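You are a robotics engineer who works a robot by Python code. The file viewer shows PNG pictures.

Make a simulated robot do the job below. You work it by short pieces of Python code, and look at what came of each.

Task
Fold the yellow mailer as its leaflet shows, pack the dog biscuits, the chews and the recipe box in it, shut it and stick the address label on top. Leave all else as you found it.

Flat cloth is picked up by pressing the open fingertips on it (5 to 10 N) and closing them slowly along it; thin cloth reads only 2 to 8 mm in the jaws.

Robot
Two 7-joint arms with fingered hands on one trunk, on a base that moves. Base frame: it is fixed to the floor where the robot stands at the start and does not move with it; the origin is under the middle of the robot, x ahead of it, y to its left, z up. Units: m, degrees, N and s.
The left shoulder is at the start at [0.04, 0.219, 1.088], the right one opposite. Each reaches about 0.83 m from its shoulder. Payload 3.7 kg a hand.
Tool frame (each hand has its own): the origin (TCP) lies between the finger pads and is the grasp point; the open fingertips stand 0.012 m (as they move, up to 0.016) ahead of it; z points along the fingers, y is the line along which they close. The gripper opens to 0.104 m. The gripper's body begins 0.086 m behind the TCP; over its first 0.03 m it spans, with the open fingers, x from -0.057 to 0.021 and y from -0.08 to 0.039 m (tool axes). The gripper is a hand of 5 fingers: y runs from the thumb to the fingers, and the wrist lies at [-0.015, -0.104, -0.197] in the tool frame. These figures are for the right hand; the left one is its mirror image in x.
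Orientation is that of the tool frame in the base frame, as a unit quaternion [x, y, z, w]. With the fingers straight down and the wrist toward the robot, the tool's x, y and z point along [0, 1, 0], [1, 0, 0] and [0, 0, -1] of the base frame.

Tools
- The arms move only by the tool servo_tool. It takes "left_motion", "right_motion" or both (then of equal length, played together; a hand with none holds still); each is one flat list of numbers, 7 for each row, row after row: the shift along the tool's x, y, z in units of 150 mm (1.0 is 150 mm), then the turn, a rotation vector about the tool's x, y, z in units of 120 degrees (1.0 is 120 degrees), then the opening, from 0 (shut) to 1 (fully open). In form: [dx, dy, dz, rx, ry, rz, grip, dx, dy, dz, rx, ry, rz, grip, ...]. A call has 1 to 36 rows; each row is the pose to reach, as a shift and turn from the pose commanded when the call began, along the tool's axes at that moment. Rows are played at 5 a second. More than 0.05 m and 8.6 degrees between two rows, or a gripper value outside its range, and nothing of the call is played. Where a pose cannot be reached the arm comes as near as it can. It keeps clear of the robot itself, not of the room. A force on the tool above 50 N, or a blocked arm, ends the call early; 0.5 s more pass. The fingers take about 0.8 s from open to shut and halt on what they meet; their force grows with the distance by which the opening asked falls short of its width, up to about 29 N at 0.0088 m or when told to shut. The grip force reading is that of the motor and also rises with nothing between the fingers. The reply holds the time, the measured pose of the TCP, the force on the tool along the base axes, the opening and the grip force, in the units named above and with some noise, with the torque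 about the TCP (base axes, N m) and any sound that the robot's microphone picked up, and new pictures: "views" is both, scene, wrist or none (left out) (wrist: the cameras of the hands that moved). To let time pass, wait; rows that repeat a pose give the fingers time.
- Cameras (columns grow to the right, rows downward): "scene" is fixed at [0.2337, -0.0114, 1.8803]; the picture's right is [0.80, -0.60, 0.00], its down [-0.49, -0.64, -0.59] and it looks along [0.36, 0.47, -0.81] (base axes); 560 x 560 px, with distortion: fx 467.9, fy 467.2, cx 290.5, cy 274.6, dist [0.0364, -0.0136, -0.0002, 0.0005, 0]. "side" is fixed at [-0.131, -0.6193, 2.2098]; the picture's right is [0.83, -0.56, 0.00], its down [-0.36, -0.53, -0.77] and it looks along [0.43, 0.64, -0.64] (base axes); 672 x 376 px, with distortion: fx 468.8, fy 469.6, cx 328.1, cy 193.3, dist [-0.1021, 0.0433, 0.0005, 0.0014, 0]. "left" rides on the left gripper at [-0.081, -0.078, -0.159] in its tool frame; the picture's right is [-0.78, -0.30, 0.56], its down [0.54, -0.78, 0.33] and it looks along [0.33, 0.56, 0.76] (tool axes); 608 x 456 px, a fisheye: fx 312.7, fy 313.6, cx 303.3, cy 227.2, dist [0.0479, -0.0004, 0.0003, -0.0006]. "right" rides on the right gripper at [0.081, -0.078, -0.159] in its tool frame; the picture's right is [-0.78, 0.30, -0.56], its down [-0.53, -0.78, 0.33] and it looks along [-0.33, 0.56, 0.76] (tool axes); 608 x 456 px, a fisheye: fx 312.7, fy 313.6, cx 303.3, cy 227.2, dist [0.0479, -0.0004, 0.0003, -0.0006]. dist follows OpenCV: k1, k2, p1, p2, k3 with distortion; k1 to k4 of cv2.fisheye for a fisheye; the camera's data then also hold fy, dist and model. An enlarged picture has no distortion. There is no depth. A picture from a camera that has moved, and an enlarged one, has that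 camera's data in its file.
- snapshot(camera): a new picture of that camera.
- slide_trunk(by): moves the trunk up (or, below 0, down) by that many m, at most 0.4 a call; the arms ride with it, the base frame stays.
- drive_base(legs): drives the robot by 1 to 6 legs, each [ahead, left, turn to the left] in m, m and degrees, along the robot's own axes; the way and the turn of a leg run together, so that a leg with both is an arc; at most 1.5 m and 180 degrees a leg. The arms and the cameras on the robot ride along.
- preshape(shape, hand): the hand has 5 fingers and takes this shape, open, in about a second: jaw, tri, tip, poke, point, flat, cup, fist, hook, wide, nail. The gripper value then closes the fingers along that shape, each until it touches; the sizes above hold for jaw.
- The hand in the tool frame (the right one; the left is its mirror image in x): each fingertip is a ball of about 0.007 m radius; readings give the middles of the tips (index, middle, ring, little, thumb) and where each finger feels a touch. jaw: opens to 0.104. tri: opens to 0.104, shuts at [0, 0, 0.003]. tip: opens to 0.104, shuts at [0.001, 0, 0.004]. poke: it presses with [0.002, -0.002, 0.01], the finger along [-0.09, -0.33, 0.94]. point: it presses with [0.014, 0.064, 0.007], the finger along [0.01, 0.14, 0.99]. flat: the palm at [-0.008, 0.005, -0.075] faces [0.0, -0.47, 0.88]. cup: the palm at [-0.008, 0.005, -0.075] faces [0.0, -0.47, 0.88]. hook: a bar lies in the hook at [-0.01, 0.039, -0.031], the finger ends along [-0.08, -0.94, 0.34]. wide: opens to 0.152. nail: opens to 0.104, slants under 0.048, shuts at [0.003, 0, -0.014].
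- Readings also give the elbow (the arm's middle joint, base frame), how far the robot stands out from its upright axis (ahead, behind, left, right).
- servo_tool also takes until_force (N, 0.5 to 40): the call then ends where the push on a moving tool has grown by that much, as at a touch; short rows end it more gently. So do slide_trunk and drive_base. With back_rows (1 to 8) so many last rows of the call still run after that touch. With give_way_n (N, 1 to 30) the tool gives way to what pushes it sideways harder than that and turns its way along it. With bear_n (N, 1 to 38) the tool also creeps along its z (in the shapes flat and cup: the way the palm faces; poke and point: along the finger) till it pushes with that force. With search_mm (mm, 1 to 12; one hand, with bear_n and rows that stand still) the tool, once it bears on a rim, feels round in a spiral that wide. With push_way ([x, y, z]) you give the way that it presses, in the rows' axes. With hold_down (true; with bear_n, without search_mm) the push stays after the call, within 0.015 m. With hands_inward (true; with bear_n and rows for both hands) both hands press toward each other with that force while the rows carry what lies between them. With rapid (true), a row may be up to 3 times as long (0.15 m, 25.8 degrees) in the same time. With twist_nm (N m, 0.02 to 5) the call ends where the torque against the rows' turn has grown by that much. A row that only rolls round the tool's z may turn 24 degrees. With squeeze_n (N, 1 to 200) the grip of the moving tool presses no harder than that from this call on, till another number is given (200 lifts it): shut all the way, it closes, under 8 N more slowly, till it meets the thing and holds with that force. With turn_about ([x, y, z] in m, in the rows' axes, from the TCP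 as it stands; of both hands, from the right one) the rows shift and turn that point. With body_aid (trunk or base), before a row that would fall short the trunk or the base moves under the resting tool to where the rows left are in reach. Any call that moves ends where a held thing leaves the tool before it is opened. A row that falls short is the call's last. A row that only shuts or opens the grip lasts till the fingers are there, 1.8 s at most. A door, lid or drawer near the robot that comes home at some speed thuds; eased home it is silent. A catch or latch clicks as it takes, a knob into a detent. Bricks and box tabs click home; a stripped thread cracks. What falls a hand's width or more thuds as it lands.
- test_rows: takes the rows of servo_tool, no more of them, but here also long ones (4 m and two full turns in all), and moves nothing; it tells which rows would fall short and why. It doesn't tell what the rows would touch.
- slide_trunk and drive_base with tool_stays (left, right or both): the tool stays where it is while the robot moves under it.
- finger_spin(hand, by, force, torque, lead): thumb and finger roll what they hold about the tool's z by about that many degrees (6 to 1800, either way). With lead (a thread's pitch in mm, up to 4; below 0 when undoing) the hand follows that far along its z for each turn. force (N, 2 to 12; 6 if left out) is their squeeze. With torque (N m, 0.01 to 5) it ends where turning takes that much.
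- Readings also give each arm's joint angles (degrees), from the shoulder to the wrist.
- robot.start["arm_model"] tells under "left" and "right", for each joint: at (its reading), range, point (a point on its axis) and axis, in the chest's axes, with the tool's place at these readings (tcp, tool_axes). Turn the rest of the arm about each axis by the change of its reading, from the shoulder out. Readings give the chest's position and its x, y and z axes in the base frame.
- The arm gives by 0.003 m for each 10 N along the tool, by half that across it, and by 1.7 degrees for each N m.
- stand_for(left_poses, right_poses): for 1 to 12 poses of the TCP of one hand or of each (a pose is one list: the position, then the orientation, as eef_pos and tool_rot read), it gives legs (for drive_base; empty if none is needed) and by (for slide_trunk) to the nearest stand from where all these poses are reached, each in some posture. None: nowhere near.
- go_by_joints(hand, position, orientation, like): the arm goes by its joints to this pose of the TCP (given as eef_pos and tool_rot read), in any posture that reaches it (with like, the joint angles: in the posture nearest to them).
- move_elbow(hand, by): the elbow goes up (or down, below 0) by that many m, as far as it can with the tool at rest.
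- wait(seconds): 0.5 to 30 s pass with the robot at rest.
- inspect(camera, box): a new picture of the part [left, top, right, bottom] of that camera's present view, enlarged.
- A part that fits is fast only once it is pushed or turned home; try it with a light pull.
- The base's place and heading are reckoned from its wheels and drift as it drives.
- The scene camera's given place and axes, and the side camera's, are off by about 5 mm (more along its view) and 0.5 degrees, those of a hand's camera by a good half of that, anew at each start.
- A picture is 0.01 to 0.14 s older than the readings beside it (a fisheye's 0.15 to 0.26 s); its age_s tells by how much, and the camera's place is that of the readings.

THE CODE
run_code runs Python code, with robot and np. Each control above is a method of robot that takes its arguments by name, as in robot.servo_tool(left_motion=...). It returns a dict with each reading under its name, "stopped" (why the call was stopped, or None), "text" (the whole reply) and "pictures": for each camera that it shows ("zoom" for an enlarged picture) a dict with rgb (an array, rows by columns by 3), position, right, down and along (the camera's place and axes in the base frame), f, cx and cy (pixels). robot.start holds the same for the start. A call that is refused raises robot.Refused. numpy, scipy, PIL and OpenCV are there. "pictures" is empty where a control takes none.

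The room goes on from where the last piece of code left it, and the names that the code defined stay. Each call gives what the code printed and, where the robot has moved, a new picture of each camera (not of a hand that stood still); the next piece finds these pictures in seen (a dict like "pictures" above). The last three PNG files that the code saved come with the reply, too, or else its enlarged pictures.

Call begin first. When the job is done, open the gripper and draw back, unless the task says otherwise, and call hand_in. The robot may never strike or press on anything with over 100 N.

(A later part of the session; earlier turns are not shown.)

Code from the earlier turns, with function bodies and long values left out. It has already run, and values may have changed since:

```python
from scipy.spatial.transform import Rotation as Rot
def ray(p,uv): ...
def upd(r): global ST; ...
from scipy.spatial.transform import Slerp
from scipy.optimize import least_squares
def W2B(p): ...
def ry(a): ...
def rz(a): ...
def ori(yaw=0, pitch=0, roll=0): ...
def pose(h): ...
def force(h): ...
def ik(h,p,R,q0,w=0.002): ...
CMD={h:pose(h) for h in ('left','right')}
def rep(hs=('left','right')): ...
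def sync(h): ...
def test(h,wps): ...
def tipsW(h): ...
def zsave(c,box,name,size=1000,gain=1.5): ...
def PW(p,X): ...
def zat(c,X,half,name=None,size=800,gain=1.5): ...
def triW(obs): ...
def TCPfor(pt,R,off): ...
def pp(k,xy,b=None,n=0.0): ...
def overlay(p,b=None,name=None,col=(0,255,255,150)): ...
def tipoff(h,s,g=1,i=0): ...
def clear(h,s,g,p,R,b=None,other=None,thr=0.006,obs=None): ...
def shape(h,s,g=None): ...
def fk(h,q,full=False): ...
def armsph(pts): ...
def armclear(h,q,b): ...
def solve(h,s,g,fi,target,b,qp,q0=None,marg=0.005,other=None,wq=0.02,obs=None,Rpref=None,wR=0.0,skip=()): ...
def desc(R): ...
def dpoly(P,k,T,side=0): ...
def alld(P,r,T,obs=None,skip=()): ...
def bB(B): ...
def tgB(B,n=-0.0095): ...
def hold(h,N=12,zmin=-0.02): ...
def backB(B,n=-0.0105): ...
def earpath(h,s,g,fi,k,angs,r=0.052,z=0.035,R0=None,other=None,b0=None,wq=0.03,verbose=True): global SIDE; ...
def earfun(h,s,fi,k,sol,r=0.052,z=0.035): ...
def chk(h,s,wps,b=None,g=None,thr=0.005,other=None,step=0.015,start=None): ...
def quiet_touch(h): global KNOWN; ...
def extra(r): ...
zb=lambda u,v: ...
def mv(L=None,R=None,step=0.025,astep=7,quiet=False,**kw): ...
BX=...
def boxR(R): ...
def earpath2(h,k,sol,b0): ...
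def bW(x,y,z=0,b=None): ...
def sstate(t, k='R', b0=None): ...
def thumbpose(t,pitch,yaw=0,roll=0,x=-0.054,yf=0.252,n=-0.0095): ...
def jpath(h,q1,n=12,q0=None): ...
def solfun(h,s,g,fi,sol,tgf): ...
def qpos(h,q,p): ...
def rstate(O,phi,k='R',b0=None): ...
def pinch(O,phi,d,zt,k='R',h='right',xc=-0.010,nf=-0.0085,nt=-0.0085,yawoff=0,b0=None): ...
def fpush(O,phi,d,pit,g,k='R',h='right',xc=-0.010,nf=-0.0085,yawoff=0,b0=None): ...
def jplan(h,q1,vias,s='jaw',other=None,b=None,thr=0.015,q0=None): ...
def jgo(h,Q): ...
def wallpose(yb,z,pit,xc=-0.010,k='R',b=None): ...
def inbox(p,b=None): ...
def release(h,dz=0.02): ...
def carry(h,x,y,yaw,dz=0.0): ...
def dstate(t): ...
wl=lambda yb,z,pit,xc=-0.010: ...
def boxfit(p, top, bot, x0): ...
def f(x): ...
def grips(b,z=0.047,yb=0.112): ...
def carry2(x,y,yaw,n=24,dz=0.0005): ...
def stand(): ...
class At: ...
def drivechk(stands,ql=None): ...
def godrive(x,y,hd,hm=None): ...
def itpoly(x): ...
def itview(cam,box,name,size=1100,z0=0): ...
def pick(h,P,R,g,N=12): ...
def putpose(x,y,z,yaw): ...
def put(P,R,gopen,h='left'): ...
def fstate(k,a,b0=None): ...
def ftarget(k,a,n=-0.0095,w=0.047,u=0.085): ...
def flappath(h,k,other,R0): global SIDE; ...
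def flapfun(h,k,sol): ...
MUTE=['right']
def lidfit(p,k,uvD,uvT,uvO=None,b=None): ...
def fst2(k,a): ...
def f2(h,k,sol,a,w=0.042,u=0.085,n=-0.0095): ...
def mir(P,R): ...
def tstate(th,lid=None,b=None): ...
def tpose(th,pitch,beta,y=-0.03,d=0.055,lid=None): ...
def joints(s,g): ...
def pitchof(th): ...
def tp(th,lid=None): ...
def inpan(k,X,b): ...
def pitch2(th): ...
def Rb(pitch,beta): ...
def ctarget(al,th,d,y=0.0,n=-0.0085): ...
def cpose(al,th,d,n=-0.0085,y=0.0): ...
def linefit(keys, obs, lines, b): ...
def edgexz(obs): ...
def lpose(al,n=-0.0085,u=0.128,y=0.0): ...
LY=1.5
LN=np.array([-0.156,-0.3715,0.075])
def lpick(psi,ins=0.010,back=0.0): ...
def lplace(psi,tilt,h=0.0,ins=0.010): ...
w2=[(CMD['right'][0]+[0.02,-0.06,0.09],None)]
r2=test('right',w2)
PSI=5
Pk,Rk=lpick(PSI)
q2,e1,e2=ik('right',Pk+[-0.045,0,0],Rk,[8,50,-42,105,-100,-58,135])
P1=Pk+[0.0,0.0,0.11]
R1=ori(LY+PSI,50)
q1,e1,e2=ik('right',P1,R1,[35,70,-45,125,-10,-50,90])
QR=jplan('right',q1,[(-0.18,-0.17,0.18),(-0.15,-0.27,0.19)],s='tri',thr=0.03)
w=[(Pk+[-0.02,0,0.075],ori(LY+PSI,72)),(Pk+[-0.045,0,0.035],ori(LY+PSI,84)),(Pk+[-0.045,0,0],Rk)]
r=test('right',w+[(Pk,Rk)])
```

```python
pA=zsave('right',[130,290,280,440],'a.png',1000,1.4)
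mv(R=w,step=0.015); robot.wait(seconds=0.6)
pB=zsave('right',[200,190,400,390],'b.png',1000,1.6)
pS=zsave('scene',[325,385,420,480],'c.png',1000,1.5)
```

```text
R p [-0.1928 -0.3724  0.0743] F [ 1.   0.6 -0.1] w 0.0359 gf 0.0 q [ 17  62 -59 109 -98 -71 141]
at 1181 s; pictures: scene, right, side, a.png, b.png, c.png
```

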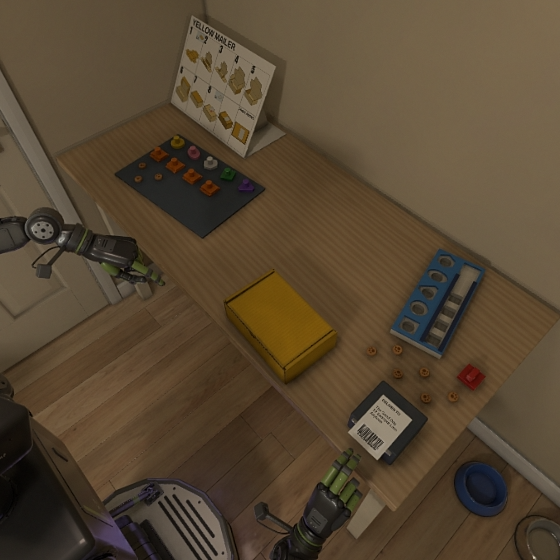

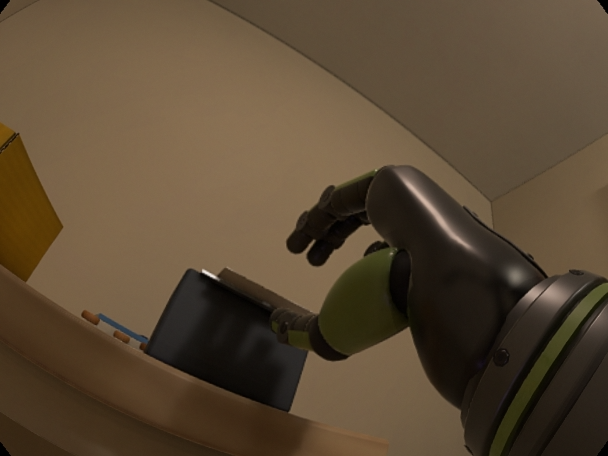

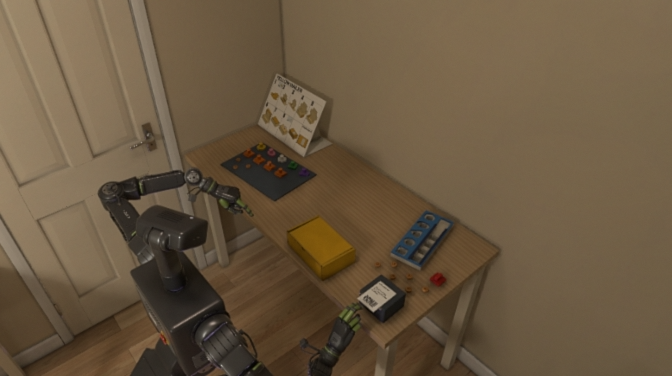

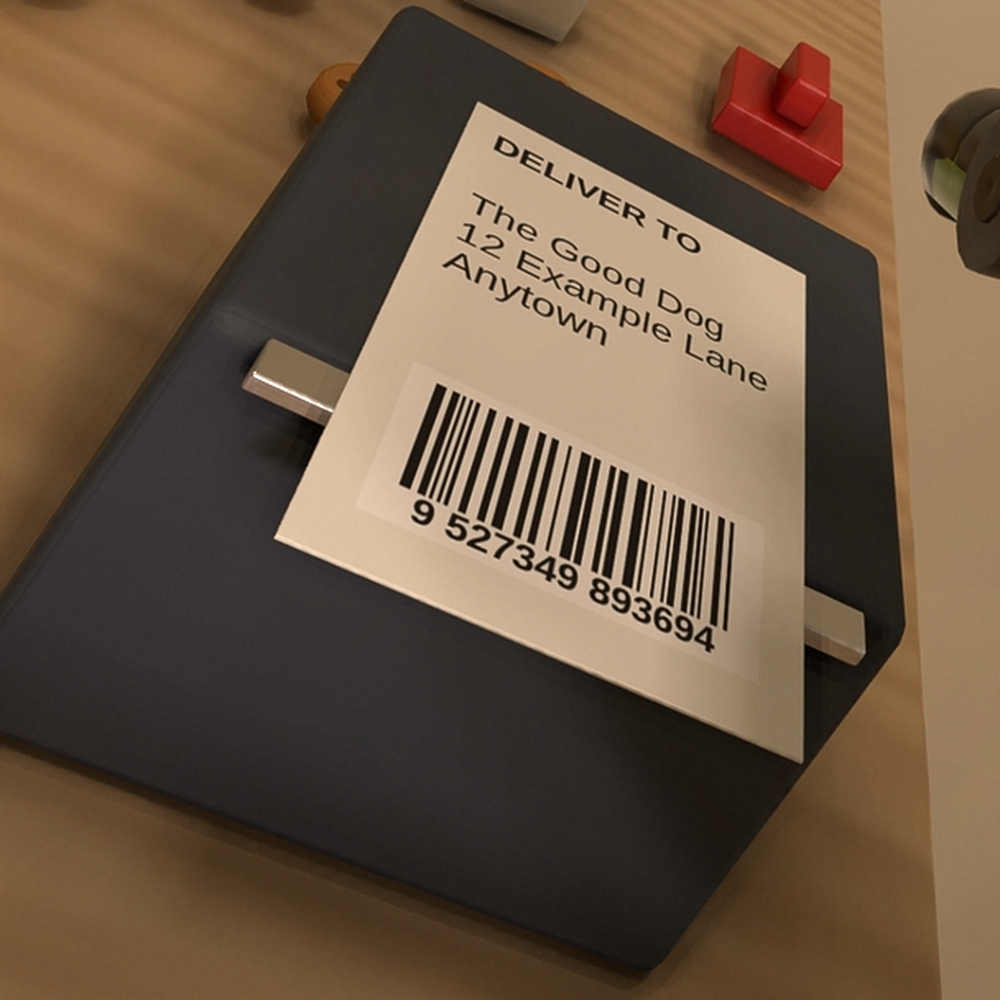

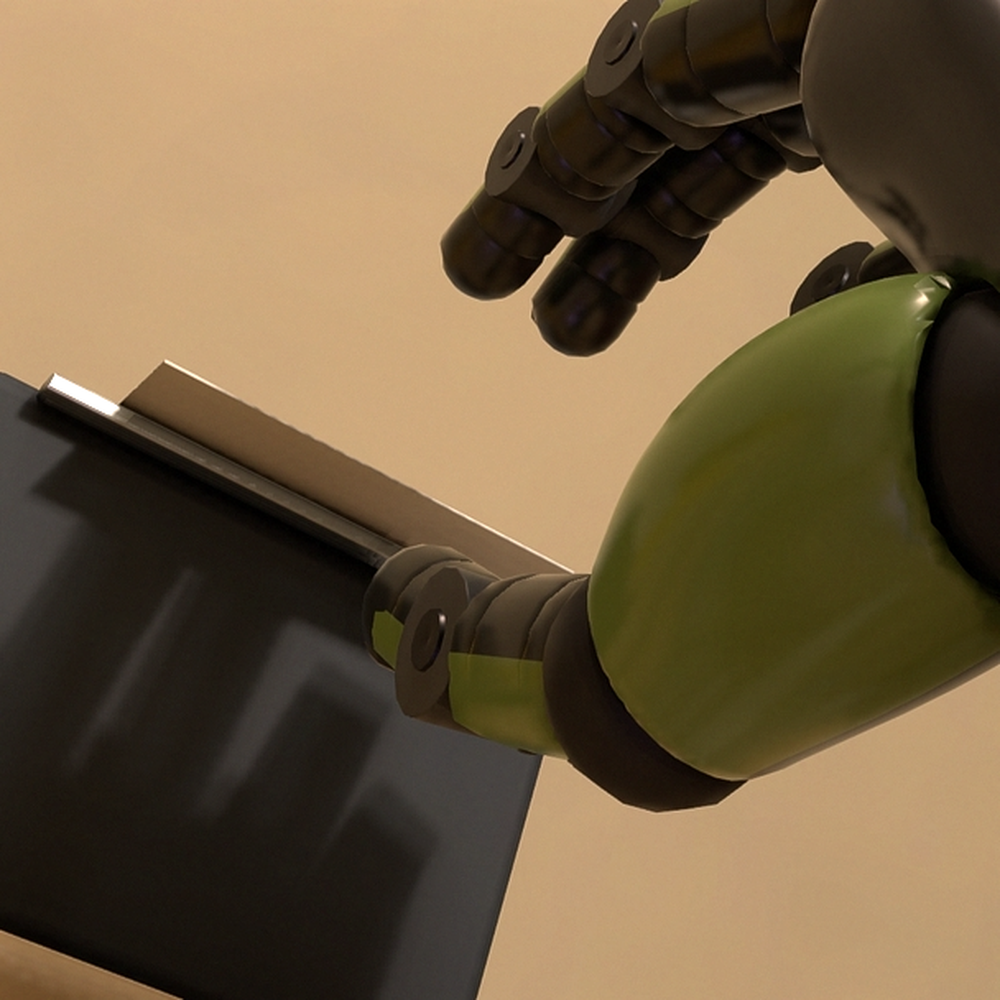

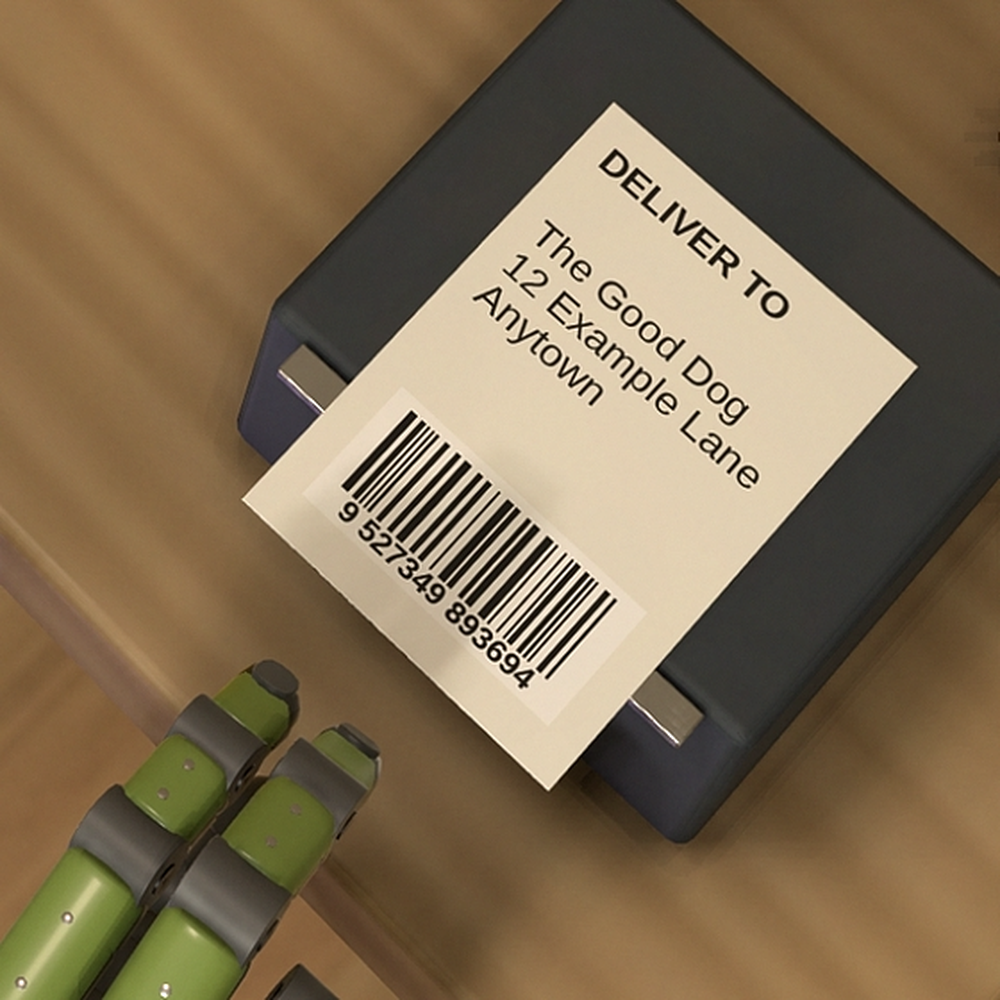

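```python
print('NL',triW([(pA,(275,538)),(pB,(165,361))]),triW([(pA,(275,538)),(pB,(165,361)),(pS,(243,500))]),triW([(pB,(165,361)),(pS,(243,500))]))
print('bar L',triW([(pA,(247,380)),(pB,(48,381))]),triW([(pS,(280,373)),(pB,(48,381))]))
for k,a,b_ in (('NL',(275,538),(243,500)),('NR',(803,762),(549,790)),('FL',(478,102),(613,103)),('FR',(805,276),(917,366))):
    print(k,triW([(pA,a),(pS,b_)]))
print(tipsW('right'))
print('idx tip px',PW(pB,tipsW('right')[[0,1,4]]), PW(pS,tipsW('right')[[0,1,4]]))
```

```text
NL (array([-0.1555, -0.3323,  0.0753]), array([0.0009, 0.0009])) (array([-0.1562, -0.3329,  0.0752]), array([0.0006, 0.0016, 0.0015])) (array([-0.1566, -0.3327,  0.0747]), array([0.0015, 0.0015]))
bar L (array([-0.1311, -0.3195,  0.0729]), array([0.0009, 0.0009])) (array([-0.1323, -0.3202,  0.0722]), array([0.0017, 0.0017]))
NL (array([-0.1569, -0.3337,  0.0762]), array([0.0007, 0.0007]))
NR (array([-0.1547, -0.4093,  0.0768]), array([0.0008, 0.0008]))
FL (array([-0.0434, -0.3301,  0.0763]), array([0.0012, 0.0012]))
FR (array([-0.0409, -0.4058,  0.0763]), array([0.0013, 0.0013]))
[[-0.1899 -0.3638  0.0999]
 [-0.1885 -0.3813  0.0987]
 [-0.2445 -0.4036  0.0666]
 [-0.2502 -0.4157  0.0659]
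 [-0.1899 -0.3721  0.0486]]
idx tip px [[497.4092 252.28  ]
 [588.7817 318.0133]
 [430.8166 606.5339]] [[253.0202 699.0199]
 [328.3197 768.0623]
 [257.0422 807.8851]]
at 1181 s; pictures: none, as the robot has not moved
```

```python
LY=1.8; LN=np.array([-0.1553,-0.371,0.0755])
Pk,Rk=lpick(PSI,ins=0.011)
mv(R=[(Pk+[-0.02,0,0],Rk,0.25),(Pk,Rk,0.25),(Pk,Rk,0.25,2)],step=0.006)
print(tipsW('right')[[0,1,4]])
mv(R=[(Pk,Rk,0.08,3),(Pk,Rk,0.0,4),(Pk,Rk,0.0,3)],squeeze_n=12)
print(tipsW('right')[[0,1,4]])
robot.wait(seconds=0.6)
pB=zsave('right',[200,190,400,390],'b.png',1000,1.6)
pS=zsave('scene',[325,385,420,480],'c.png',1000,1.5)
```

```text
R p [-0.1462 -0.3704  0.0752] F [-0.  -0.1 -0.5] w 0.0269 gf 0.1 q [ 23  57 -58 101 -98 -66 144]
[[-0.1431 -0.3611  0.0949]
 [-0.1417 -0.3789  0.0955]
 [-0.1432 -0.3707  0.0535]]
  >> right_touch: [[0.008, 0.0017, 0.0035], [-0.0088, 0.0023, 0.0013], -, -, [-0.0007, 0.0012, 0.0016]]
  R p [-0.1465 -0.3704  0.0753] F [ 0.2 -0.3  0.3] w 0.0066 gf 12.1 q [ 23  57 -58 101 -98 -66 144]
[[-0.1448 -0.362   0.0835]
 [-0.1434 -0.3791  0.0821]
 [-0.1455 -0.3696  0.0711]]
at 1188 s; pictures: scene, right, side, b.png, c.png
```

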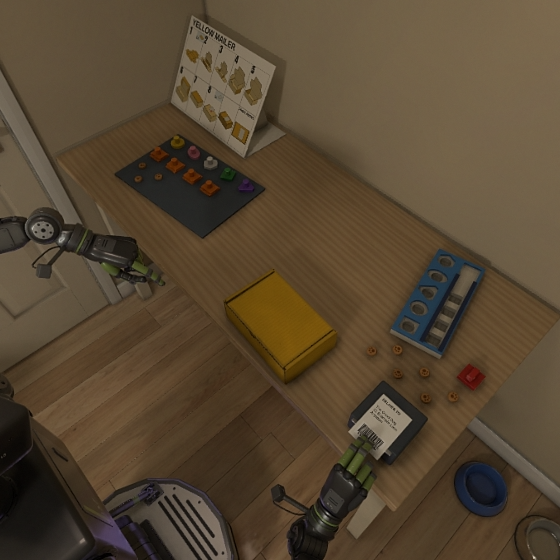

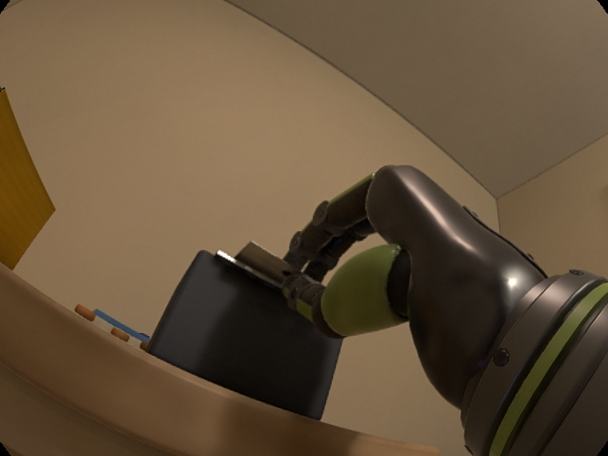

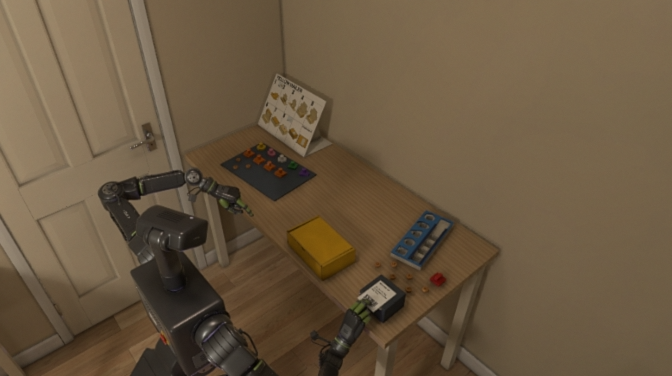

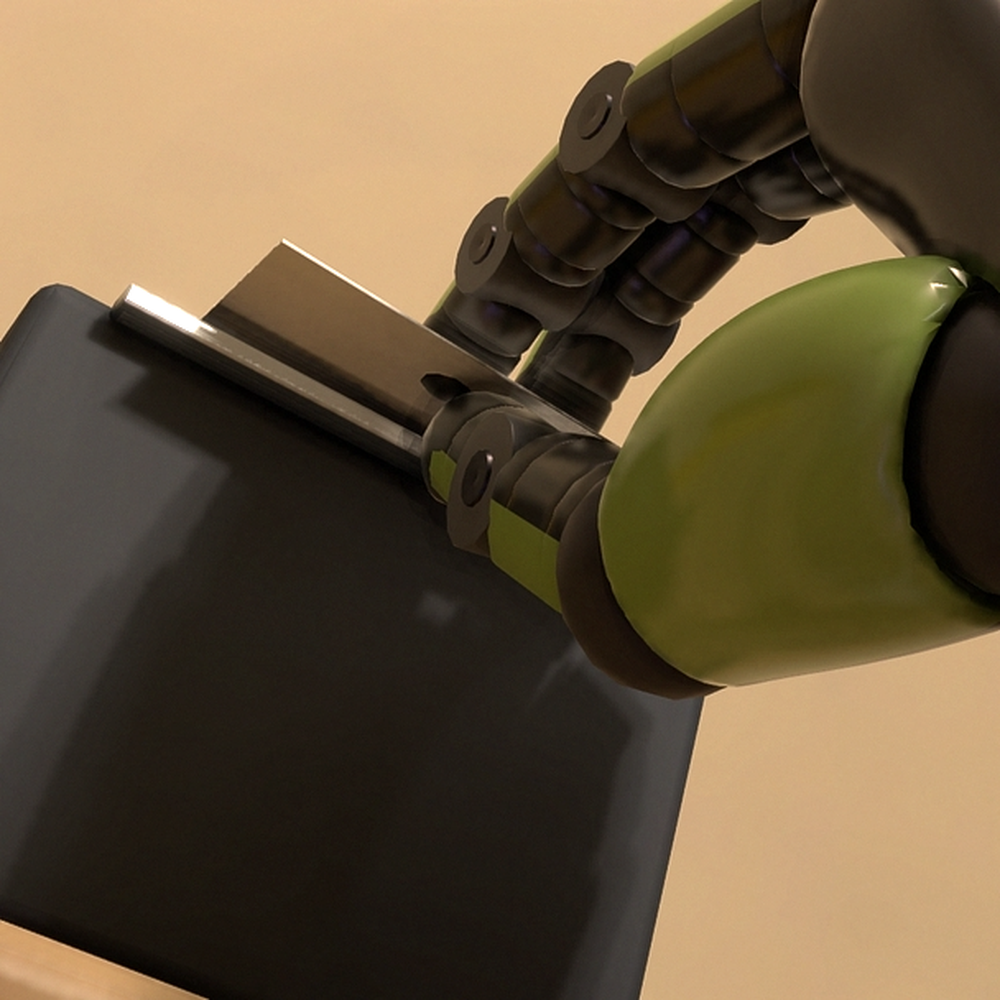

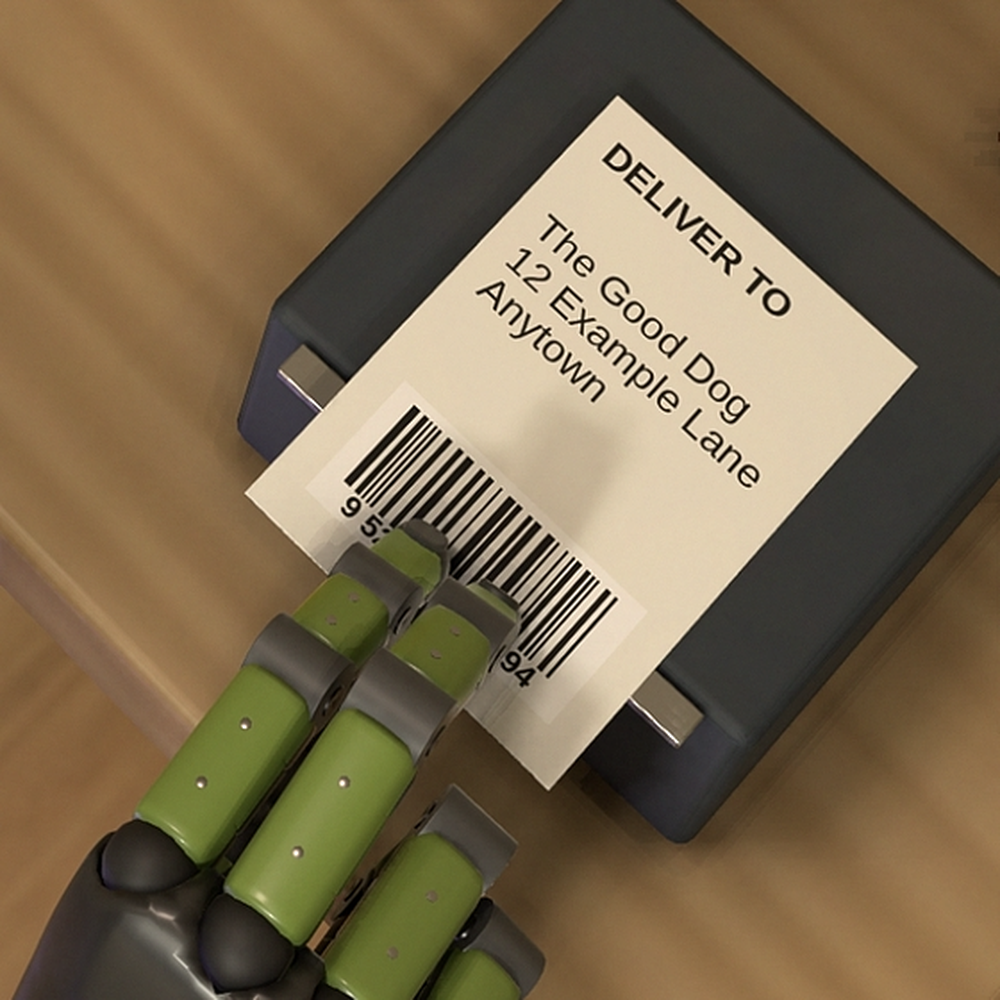

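```python
for dz,dx in ((0.003,0.0),(0.007,-0.001),(0.014,-0.003),(0.03,-0.005)):
    mv(R=[(Pk+[dx,0,dz],Rk)],step=0.002)
    if np.linalg.norm(force('right'))>5: break
robot.wait(seconds=0.6)
pB=zsave('right',[170,190,400,420],'b.png',1000,1.6)
pS=zsave('scene',[325,375,420,470],'c.png',1000,1.5)
pSi=zsave('side',[340,265,420,345],'a.png',800,1.5)
```

```text
>> right_touch: [[0.008, 0.0011, 0.0035], [-0.0085, 0.0013, 0.0022], -, -, [0.0002, 0.0018, 0.0004]]
  R p [-0.1472 -0.3701  0.0782] F [-0.5  0.1  0.4] w 0.0065 gf 12.3 q [ 23  57 -58 102 -98 -66 144]
  >> right_touch: [[0.0083, 0.0016, 0.0021], [-0.0093, 0.0005, 0.0024], -, -, [-0.0003, 0.0011, 0.0007]]
  R p [-0.1466 -0.3705  0.0828] F [-0.6  0.1 -0.3] w 0.0067 gf 12.3 q [ 23  58 -58 103 -97 -66 143]
  >> right_touch: [[0.0079, 0.003, 0.0014], [-0.0089, 0.0009, 0.001], -, -, [0.0, 0.0011, 0.0009]]
  R p [-0.1501 -0.3709  0.0892] F [-0.1  0.1 -0.6] w 0.0067 gf 12.0 q [ 23  59 -57 104 -96 -65 143]
  >> right_touch: [[0.0077, 0.0022, 0.0013], [-0.009, 0.001, 0.002], -, -, [-0.0008, 0.0008, 0.0018]]
  R p [-0.1523 -0.3698  0.1056] F [ 0.   0.  -0.5] w 0.0059 gf 12.3 q [ 23  60 -56 107 -94 -64 141]
at 1194 s; pictures: scene, right, side, b.png, c.png, a.png
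```

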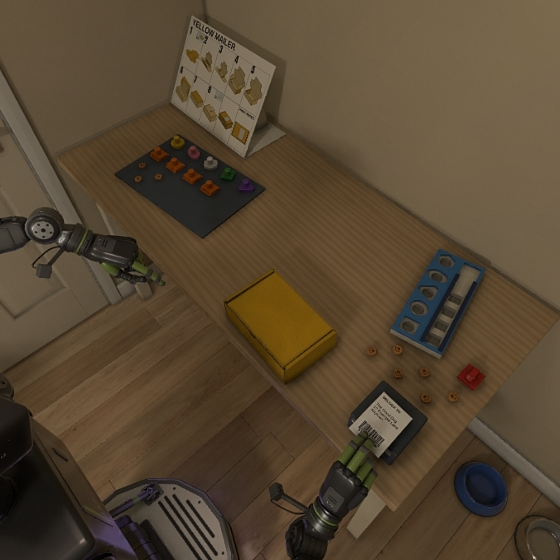

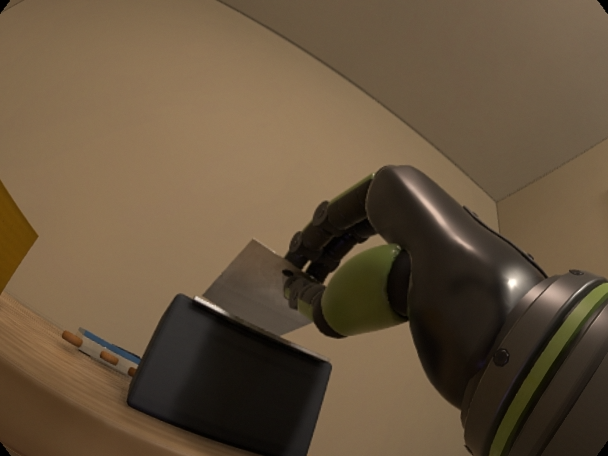

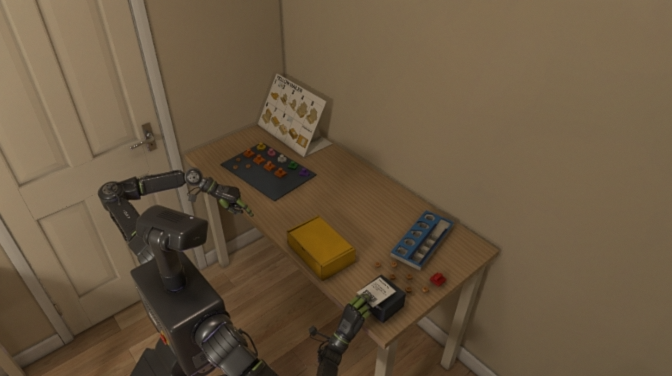

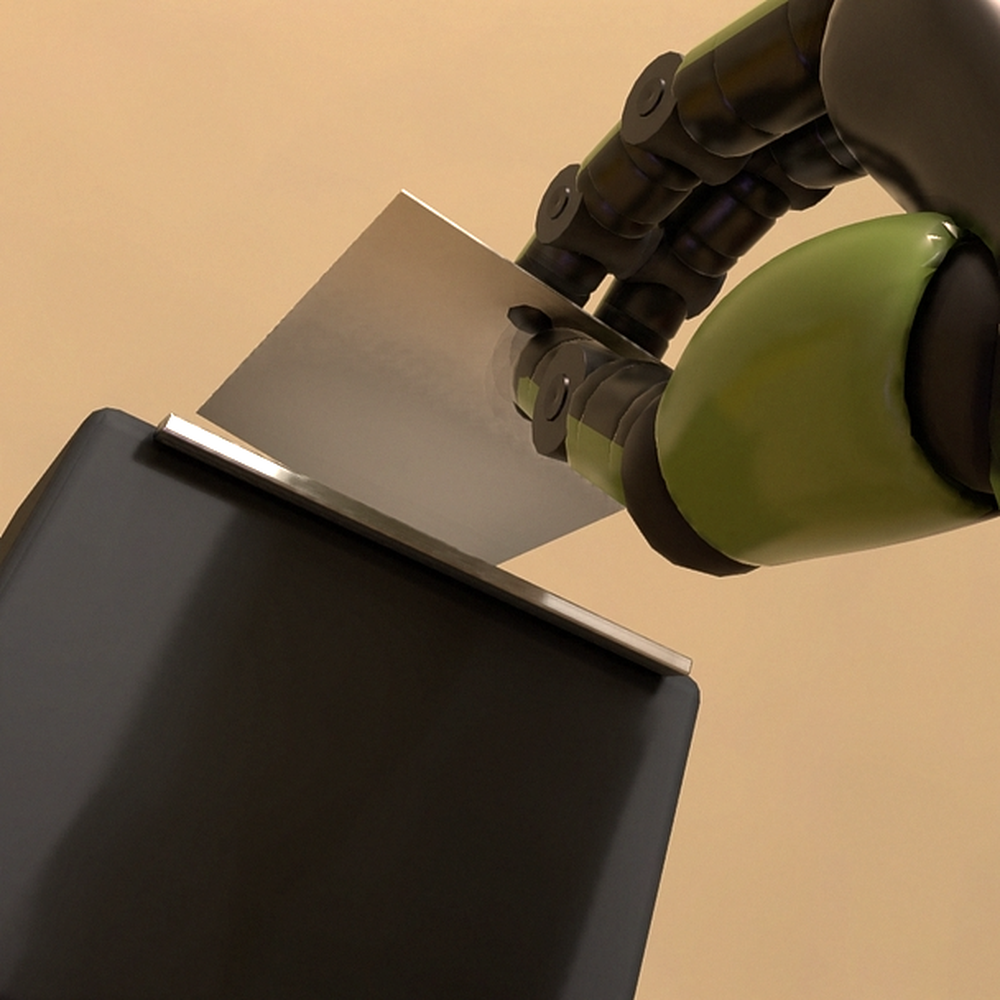

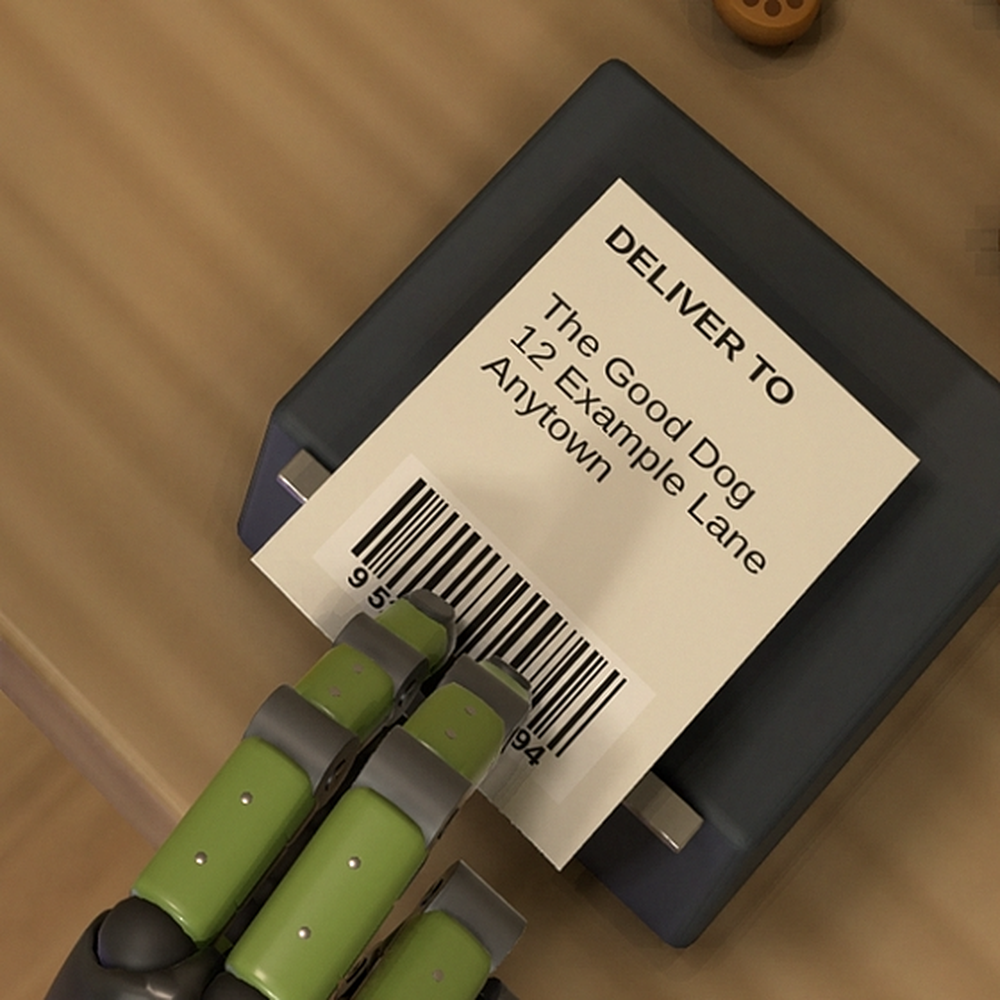

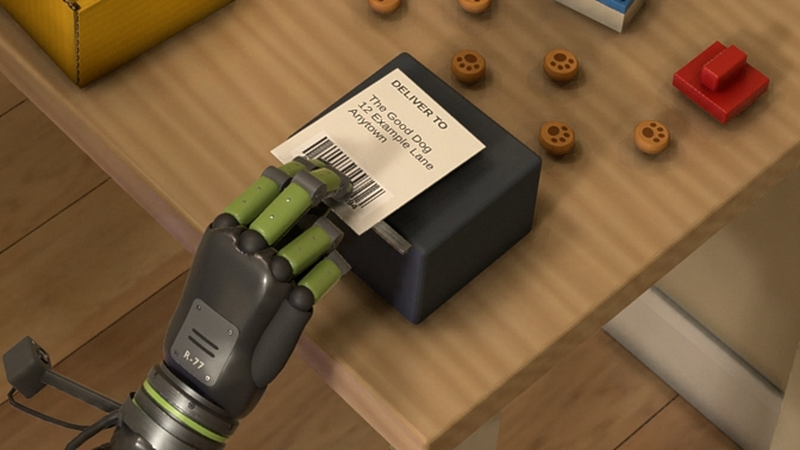

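```python
mv(R=[(Pk+[-0.005,0.0,0.065],Rk)],step=0.006)
robot.wait(seconds=0.8)
pB=zsave('right',[170,190,400,420],'b.png',1000,1.6)
pS=zsave('scene',[325,370,425,470],'c.png',1000,1.5)
```

```text
>> right_touch: [[0.0087, 0.0016, 0.0026], [-0.0087, 0.0008, 0.002], -, -, [-0.0005, 0.0008, 0.0016]]
  R p [-0.1516 -0.371   0.1412] F [0.1 0.4 0.5] w 0.0059 gf 11.5 q [ 24  63 -54 112 -89 -61 137]
at 1196 s; pictures: scene, right, side, b.png, c.png
```

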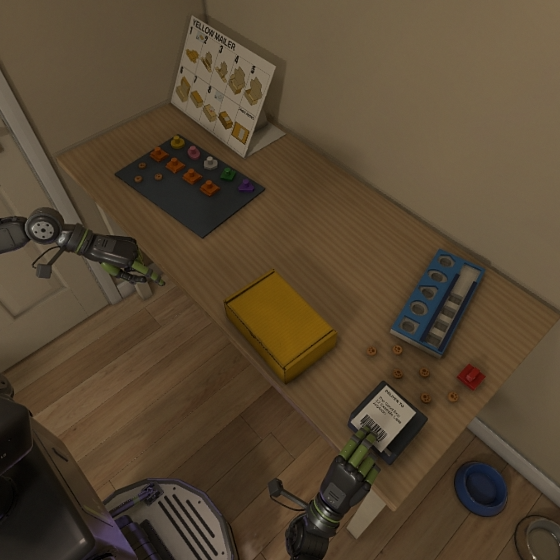

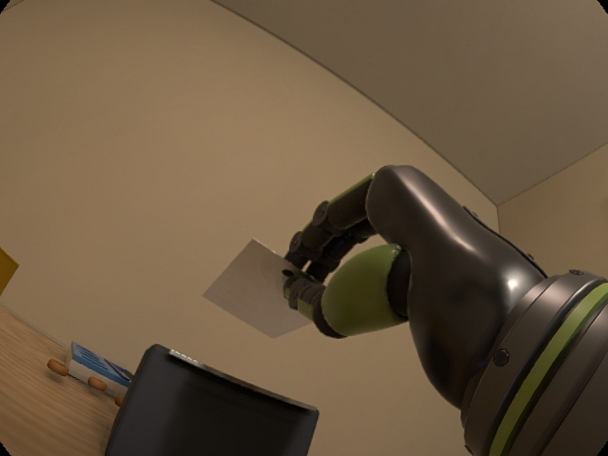

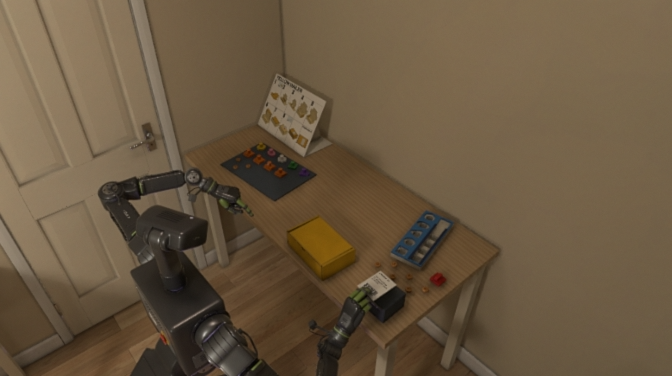

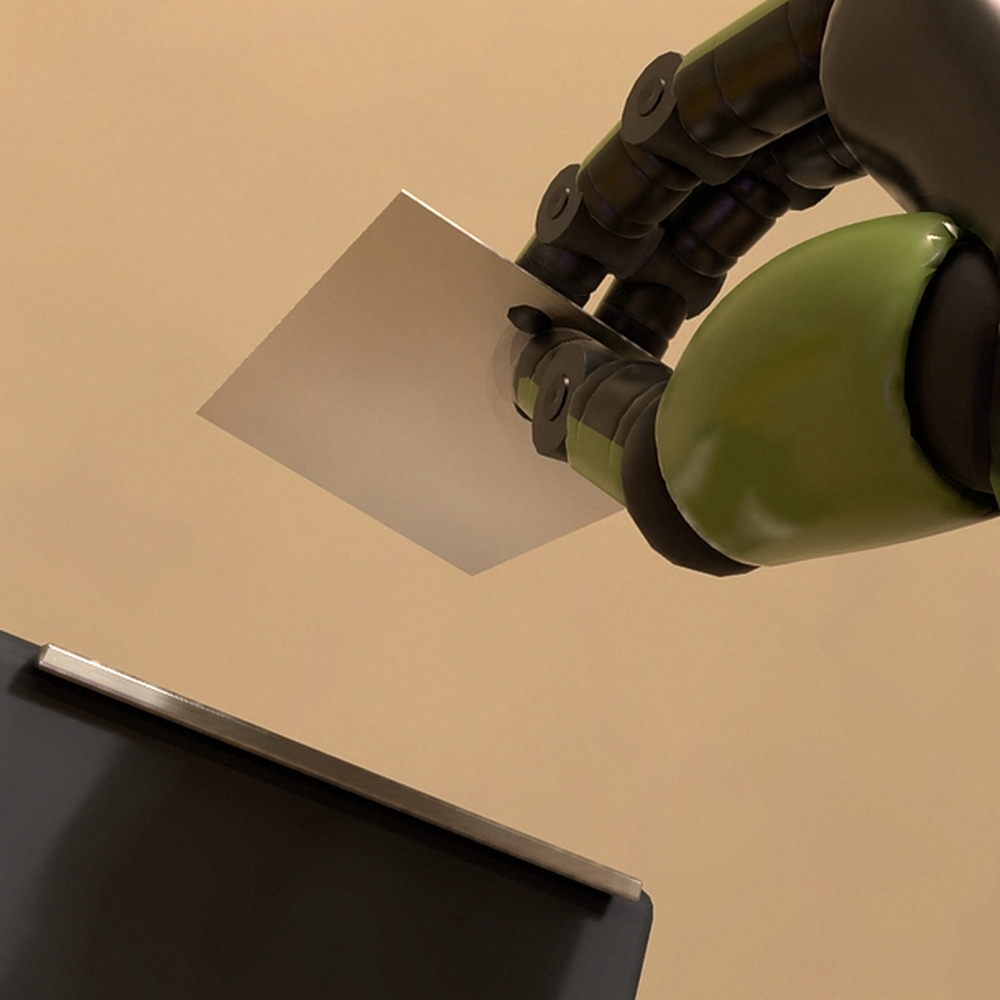

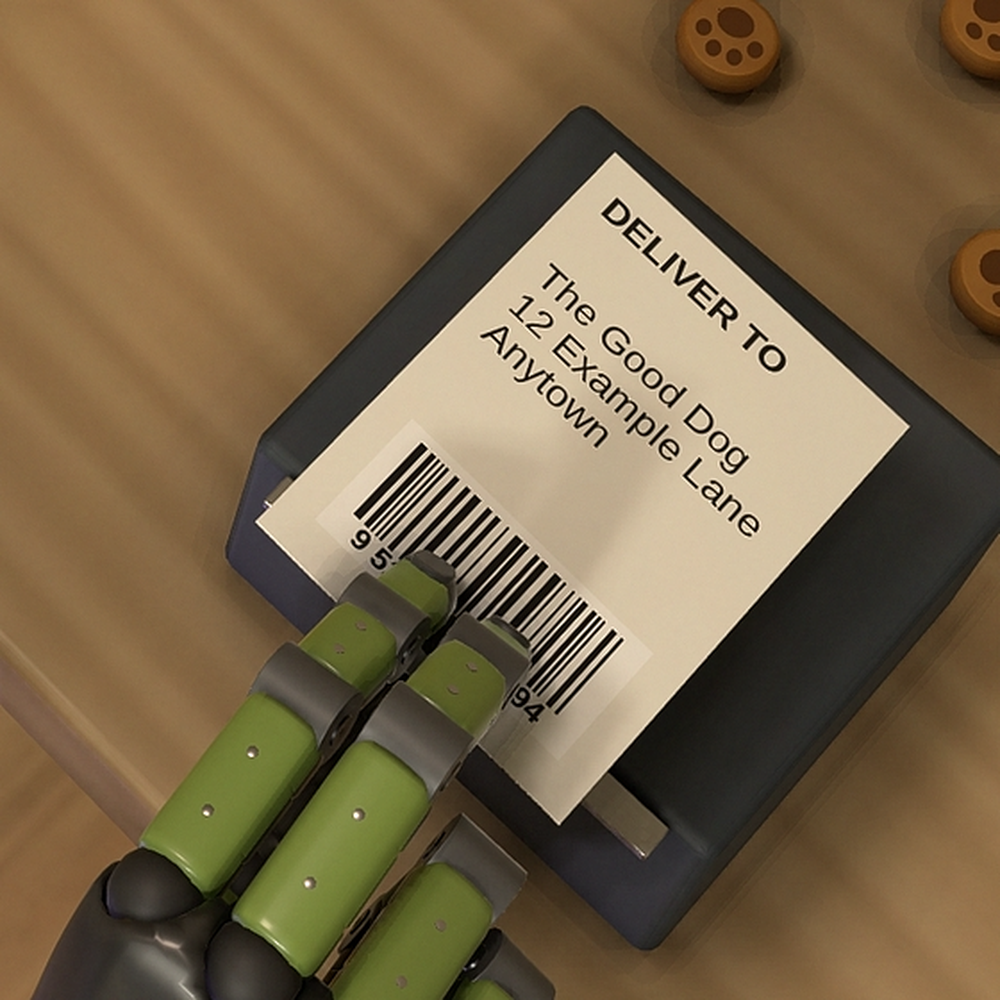

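```python
LC={'NL':(-0.057,0.038,0),'NR':(-0.057,-0.038,0),'FL':(0.057,0.038,0),'FR':(0.057,-0.038,0)}
def labfit(obs,c0,R0=np.eye(3),flat=None):
    def f(x):
        R=Rot.from_rotvec(x[3:]).as_matrix()@R0; o=[]
        for p_,k,uv in obs:
            X=W2B(x[:3]+R@np.array(LC[k])); d=ray(p_,uv)[0]; w=X-p_['position']; o+=list((w-d*(w@d))*1000)
        return np.array(o)
    s=least_squares(f,np.r_[c0,0,0,0]); R=Rot.from_rotvec(s.x[3:]).as_matrix()@R0
    print('c',s.x[:3],'ypr',Rot.from_matrix(R).as_euler('ZYX',degrees=True).round(1),'res',np.linalg.norm(s.fun.reshape(-1,3),axis=1).round(1)); return s.x[:3],R
c,RL=labfit([(pS,'NL',(256,521)),(pS,'NR',(559,824)),(pS,'FL',(614,153)),(pS,'FR',(909,428)),(pB,'NL',(403,190)),(pB,'FL',(197,412)),(pB,'FR',(472,576))],[-0.1,-0.37,0.135])
P,R=pose('right'); cT=R.T@(c-P); RT=R.T@RL; print(cT)
def labpose(tilt,h=0.0,dx=0.0,dy=0.0):
    Rl_=rz(BX['yaw'])@ry(tilt); far=pp('Lid',(0.154+0.077-0.0565-dx,-0.0207+dy),n=-0.002)+[0,0,h]; cc=far-Rl_@np.array([0.057,0,0])
    R=Rl_@RT.T; return cc-R@cT,R
print(inbox(pp('Lid',(0.154+0.077-0.0565,-0.0207),n=-0.002)))
for tilt in (10,12,14,16,18,20):
    P,R=labpose(tilt); q,e1,e2=ik('right',P,R,[30,5,-55,100,-75,-55,80])
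    print(tilt,P,q.round(),clear('right','tri',0.0,P,R,thr=0.012),clear('right','tri',0.08,P,R,thr=0.012)[:1])
```

```text
c [-0.1035 -0.3689  0.1368] ypr [2.1 6.5 5.2] res [1.4 1.3 2.1 2.3 2.4 2.2 2.5]
[-0.0037 -0.0043  0.0481]
[ 0.0564 -0.0207  0.0784]
10 [-0.1242 -0.0533  0.0976] [ 32.   7. -64.  90. -92. -60.  96.] [('F', 'thb', -6), ('Lid', 'thb', -2), ('T', 'thb', -2), ('Lid', 'thbT', 1), ('F', 'thbT', 3), ('T', 'thbT', 3)] [('F', 'thb', -8)]
12 [-0.1235 -0.0534  0.1013] [ 31.   7. -62.  92. -89. -58.  92.] [('F', 'thb', -3), ('Lid', 'thb', 2), ('T', 'thb', 2), ('F', 'thbT', 6), ('Lid', 'thbT', 6), ('T', 'thbT', 7)] [('F', 'thb', -5)]
14 [-0.1227 -0.0534  0.1048] [ 31.   7. -61.  94. -86. -57.  89.] [('F', 'thb', 2), ('Lid', 'thb', 6), ('T', 'thb', 6), ('F', 'thbT', 9), ('Lid', 'thbT', 10), ('T', 'thbT', 11)] [('F', 'thb', -2)]
16 [-0.1218 -0.0535  0.1084] [ 30.   6. -59.  95. -83. -55.  85.] [('F', 'thb', 6), ('Lid', 'thb', 11), ('T', 'thb', 11)] [('F', 'thb', 3)]
18 [-0.1208 -0.0535  0.1119] [ 30.   6. -58.  97. -79. -55.  82.] [('F', 'thb', 11)] [('F', 'thb', 7)]
20 [-0.1196 -0.0536  0.1154] [ 30.   5. -57.  98. -76. -54.  78.] [] [('F', 'thb', 12)]
at 1196 s; pictures: none, as the robot has not moved
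```

```python
TILT=18; MUTE[:]=['right']
Pa,Ra=labpose(TILT,0.02)
P,R=CMD['right']
w=[(P+[0.005,0.08,0.012],R),(Pa+[-0.01,-0.10,0.02],Slerp([0,1],Rot.from_matrix([R,Ra]))(0.6).as_matrix()),(Pa,Ra)]
chk('right','tri',w,thr=0.02); r=test('right',w)
assert 'every row' in r['text']
mv(R=w,step=0.012,astep=3)
robot.wait(seconds=0.8)
Rlp=ori(BX['yaw']-48,15)
def ltip(x,y,z): return TCPfor(bW(x,y,z),Rlp,tipoff('left','point',1,0))
Pp=ltip(0.047,-0.0207,0.088); q,e1,e2=ik('left',Pp,Rlp,[60,40,-60,90,70,-60,10]); print(Pp,q.round(),e1,e2,clear('left','point',1,Pp,Rlp,other=('right','tri',0,*labpose(TILT)),thr=0.015))
pB=zsave('right',[170,150,400,380],None,1000,1.6); overlay(pB,BX,'b.png')
pS=zsave('scene',[215,260,345,390],'c.png',1100,1.5)
```

```text
chk []
  >> every row is in reach
  >> right fingertips at the last pose, as now bent (base frame): [[0.521, 0.45, 0.989], [0.523, 0.432, 0.988], [0.458, 0.406, 0.994], [0.455, 0.393, 0.993], [0.518, 0.441, 0.978]]
  R p [-0.1222 -0.052   0.1316] F [-0.  -0.2 -0.6] w 0.0056 gf 11.6 q [ 38   9 -65 100 -72 -63  81]
[-0.0581 -0.0006  0.0732] [ 67.  32. -54.  77.  80. -57. -19.] 5.337787111808279e-06 0.0026391647123735654 [('Lid', 'idxT', 4)]
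at 1204 s; pictures: scene, right, side, b.png, c.png
```

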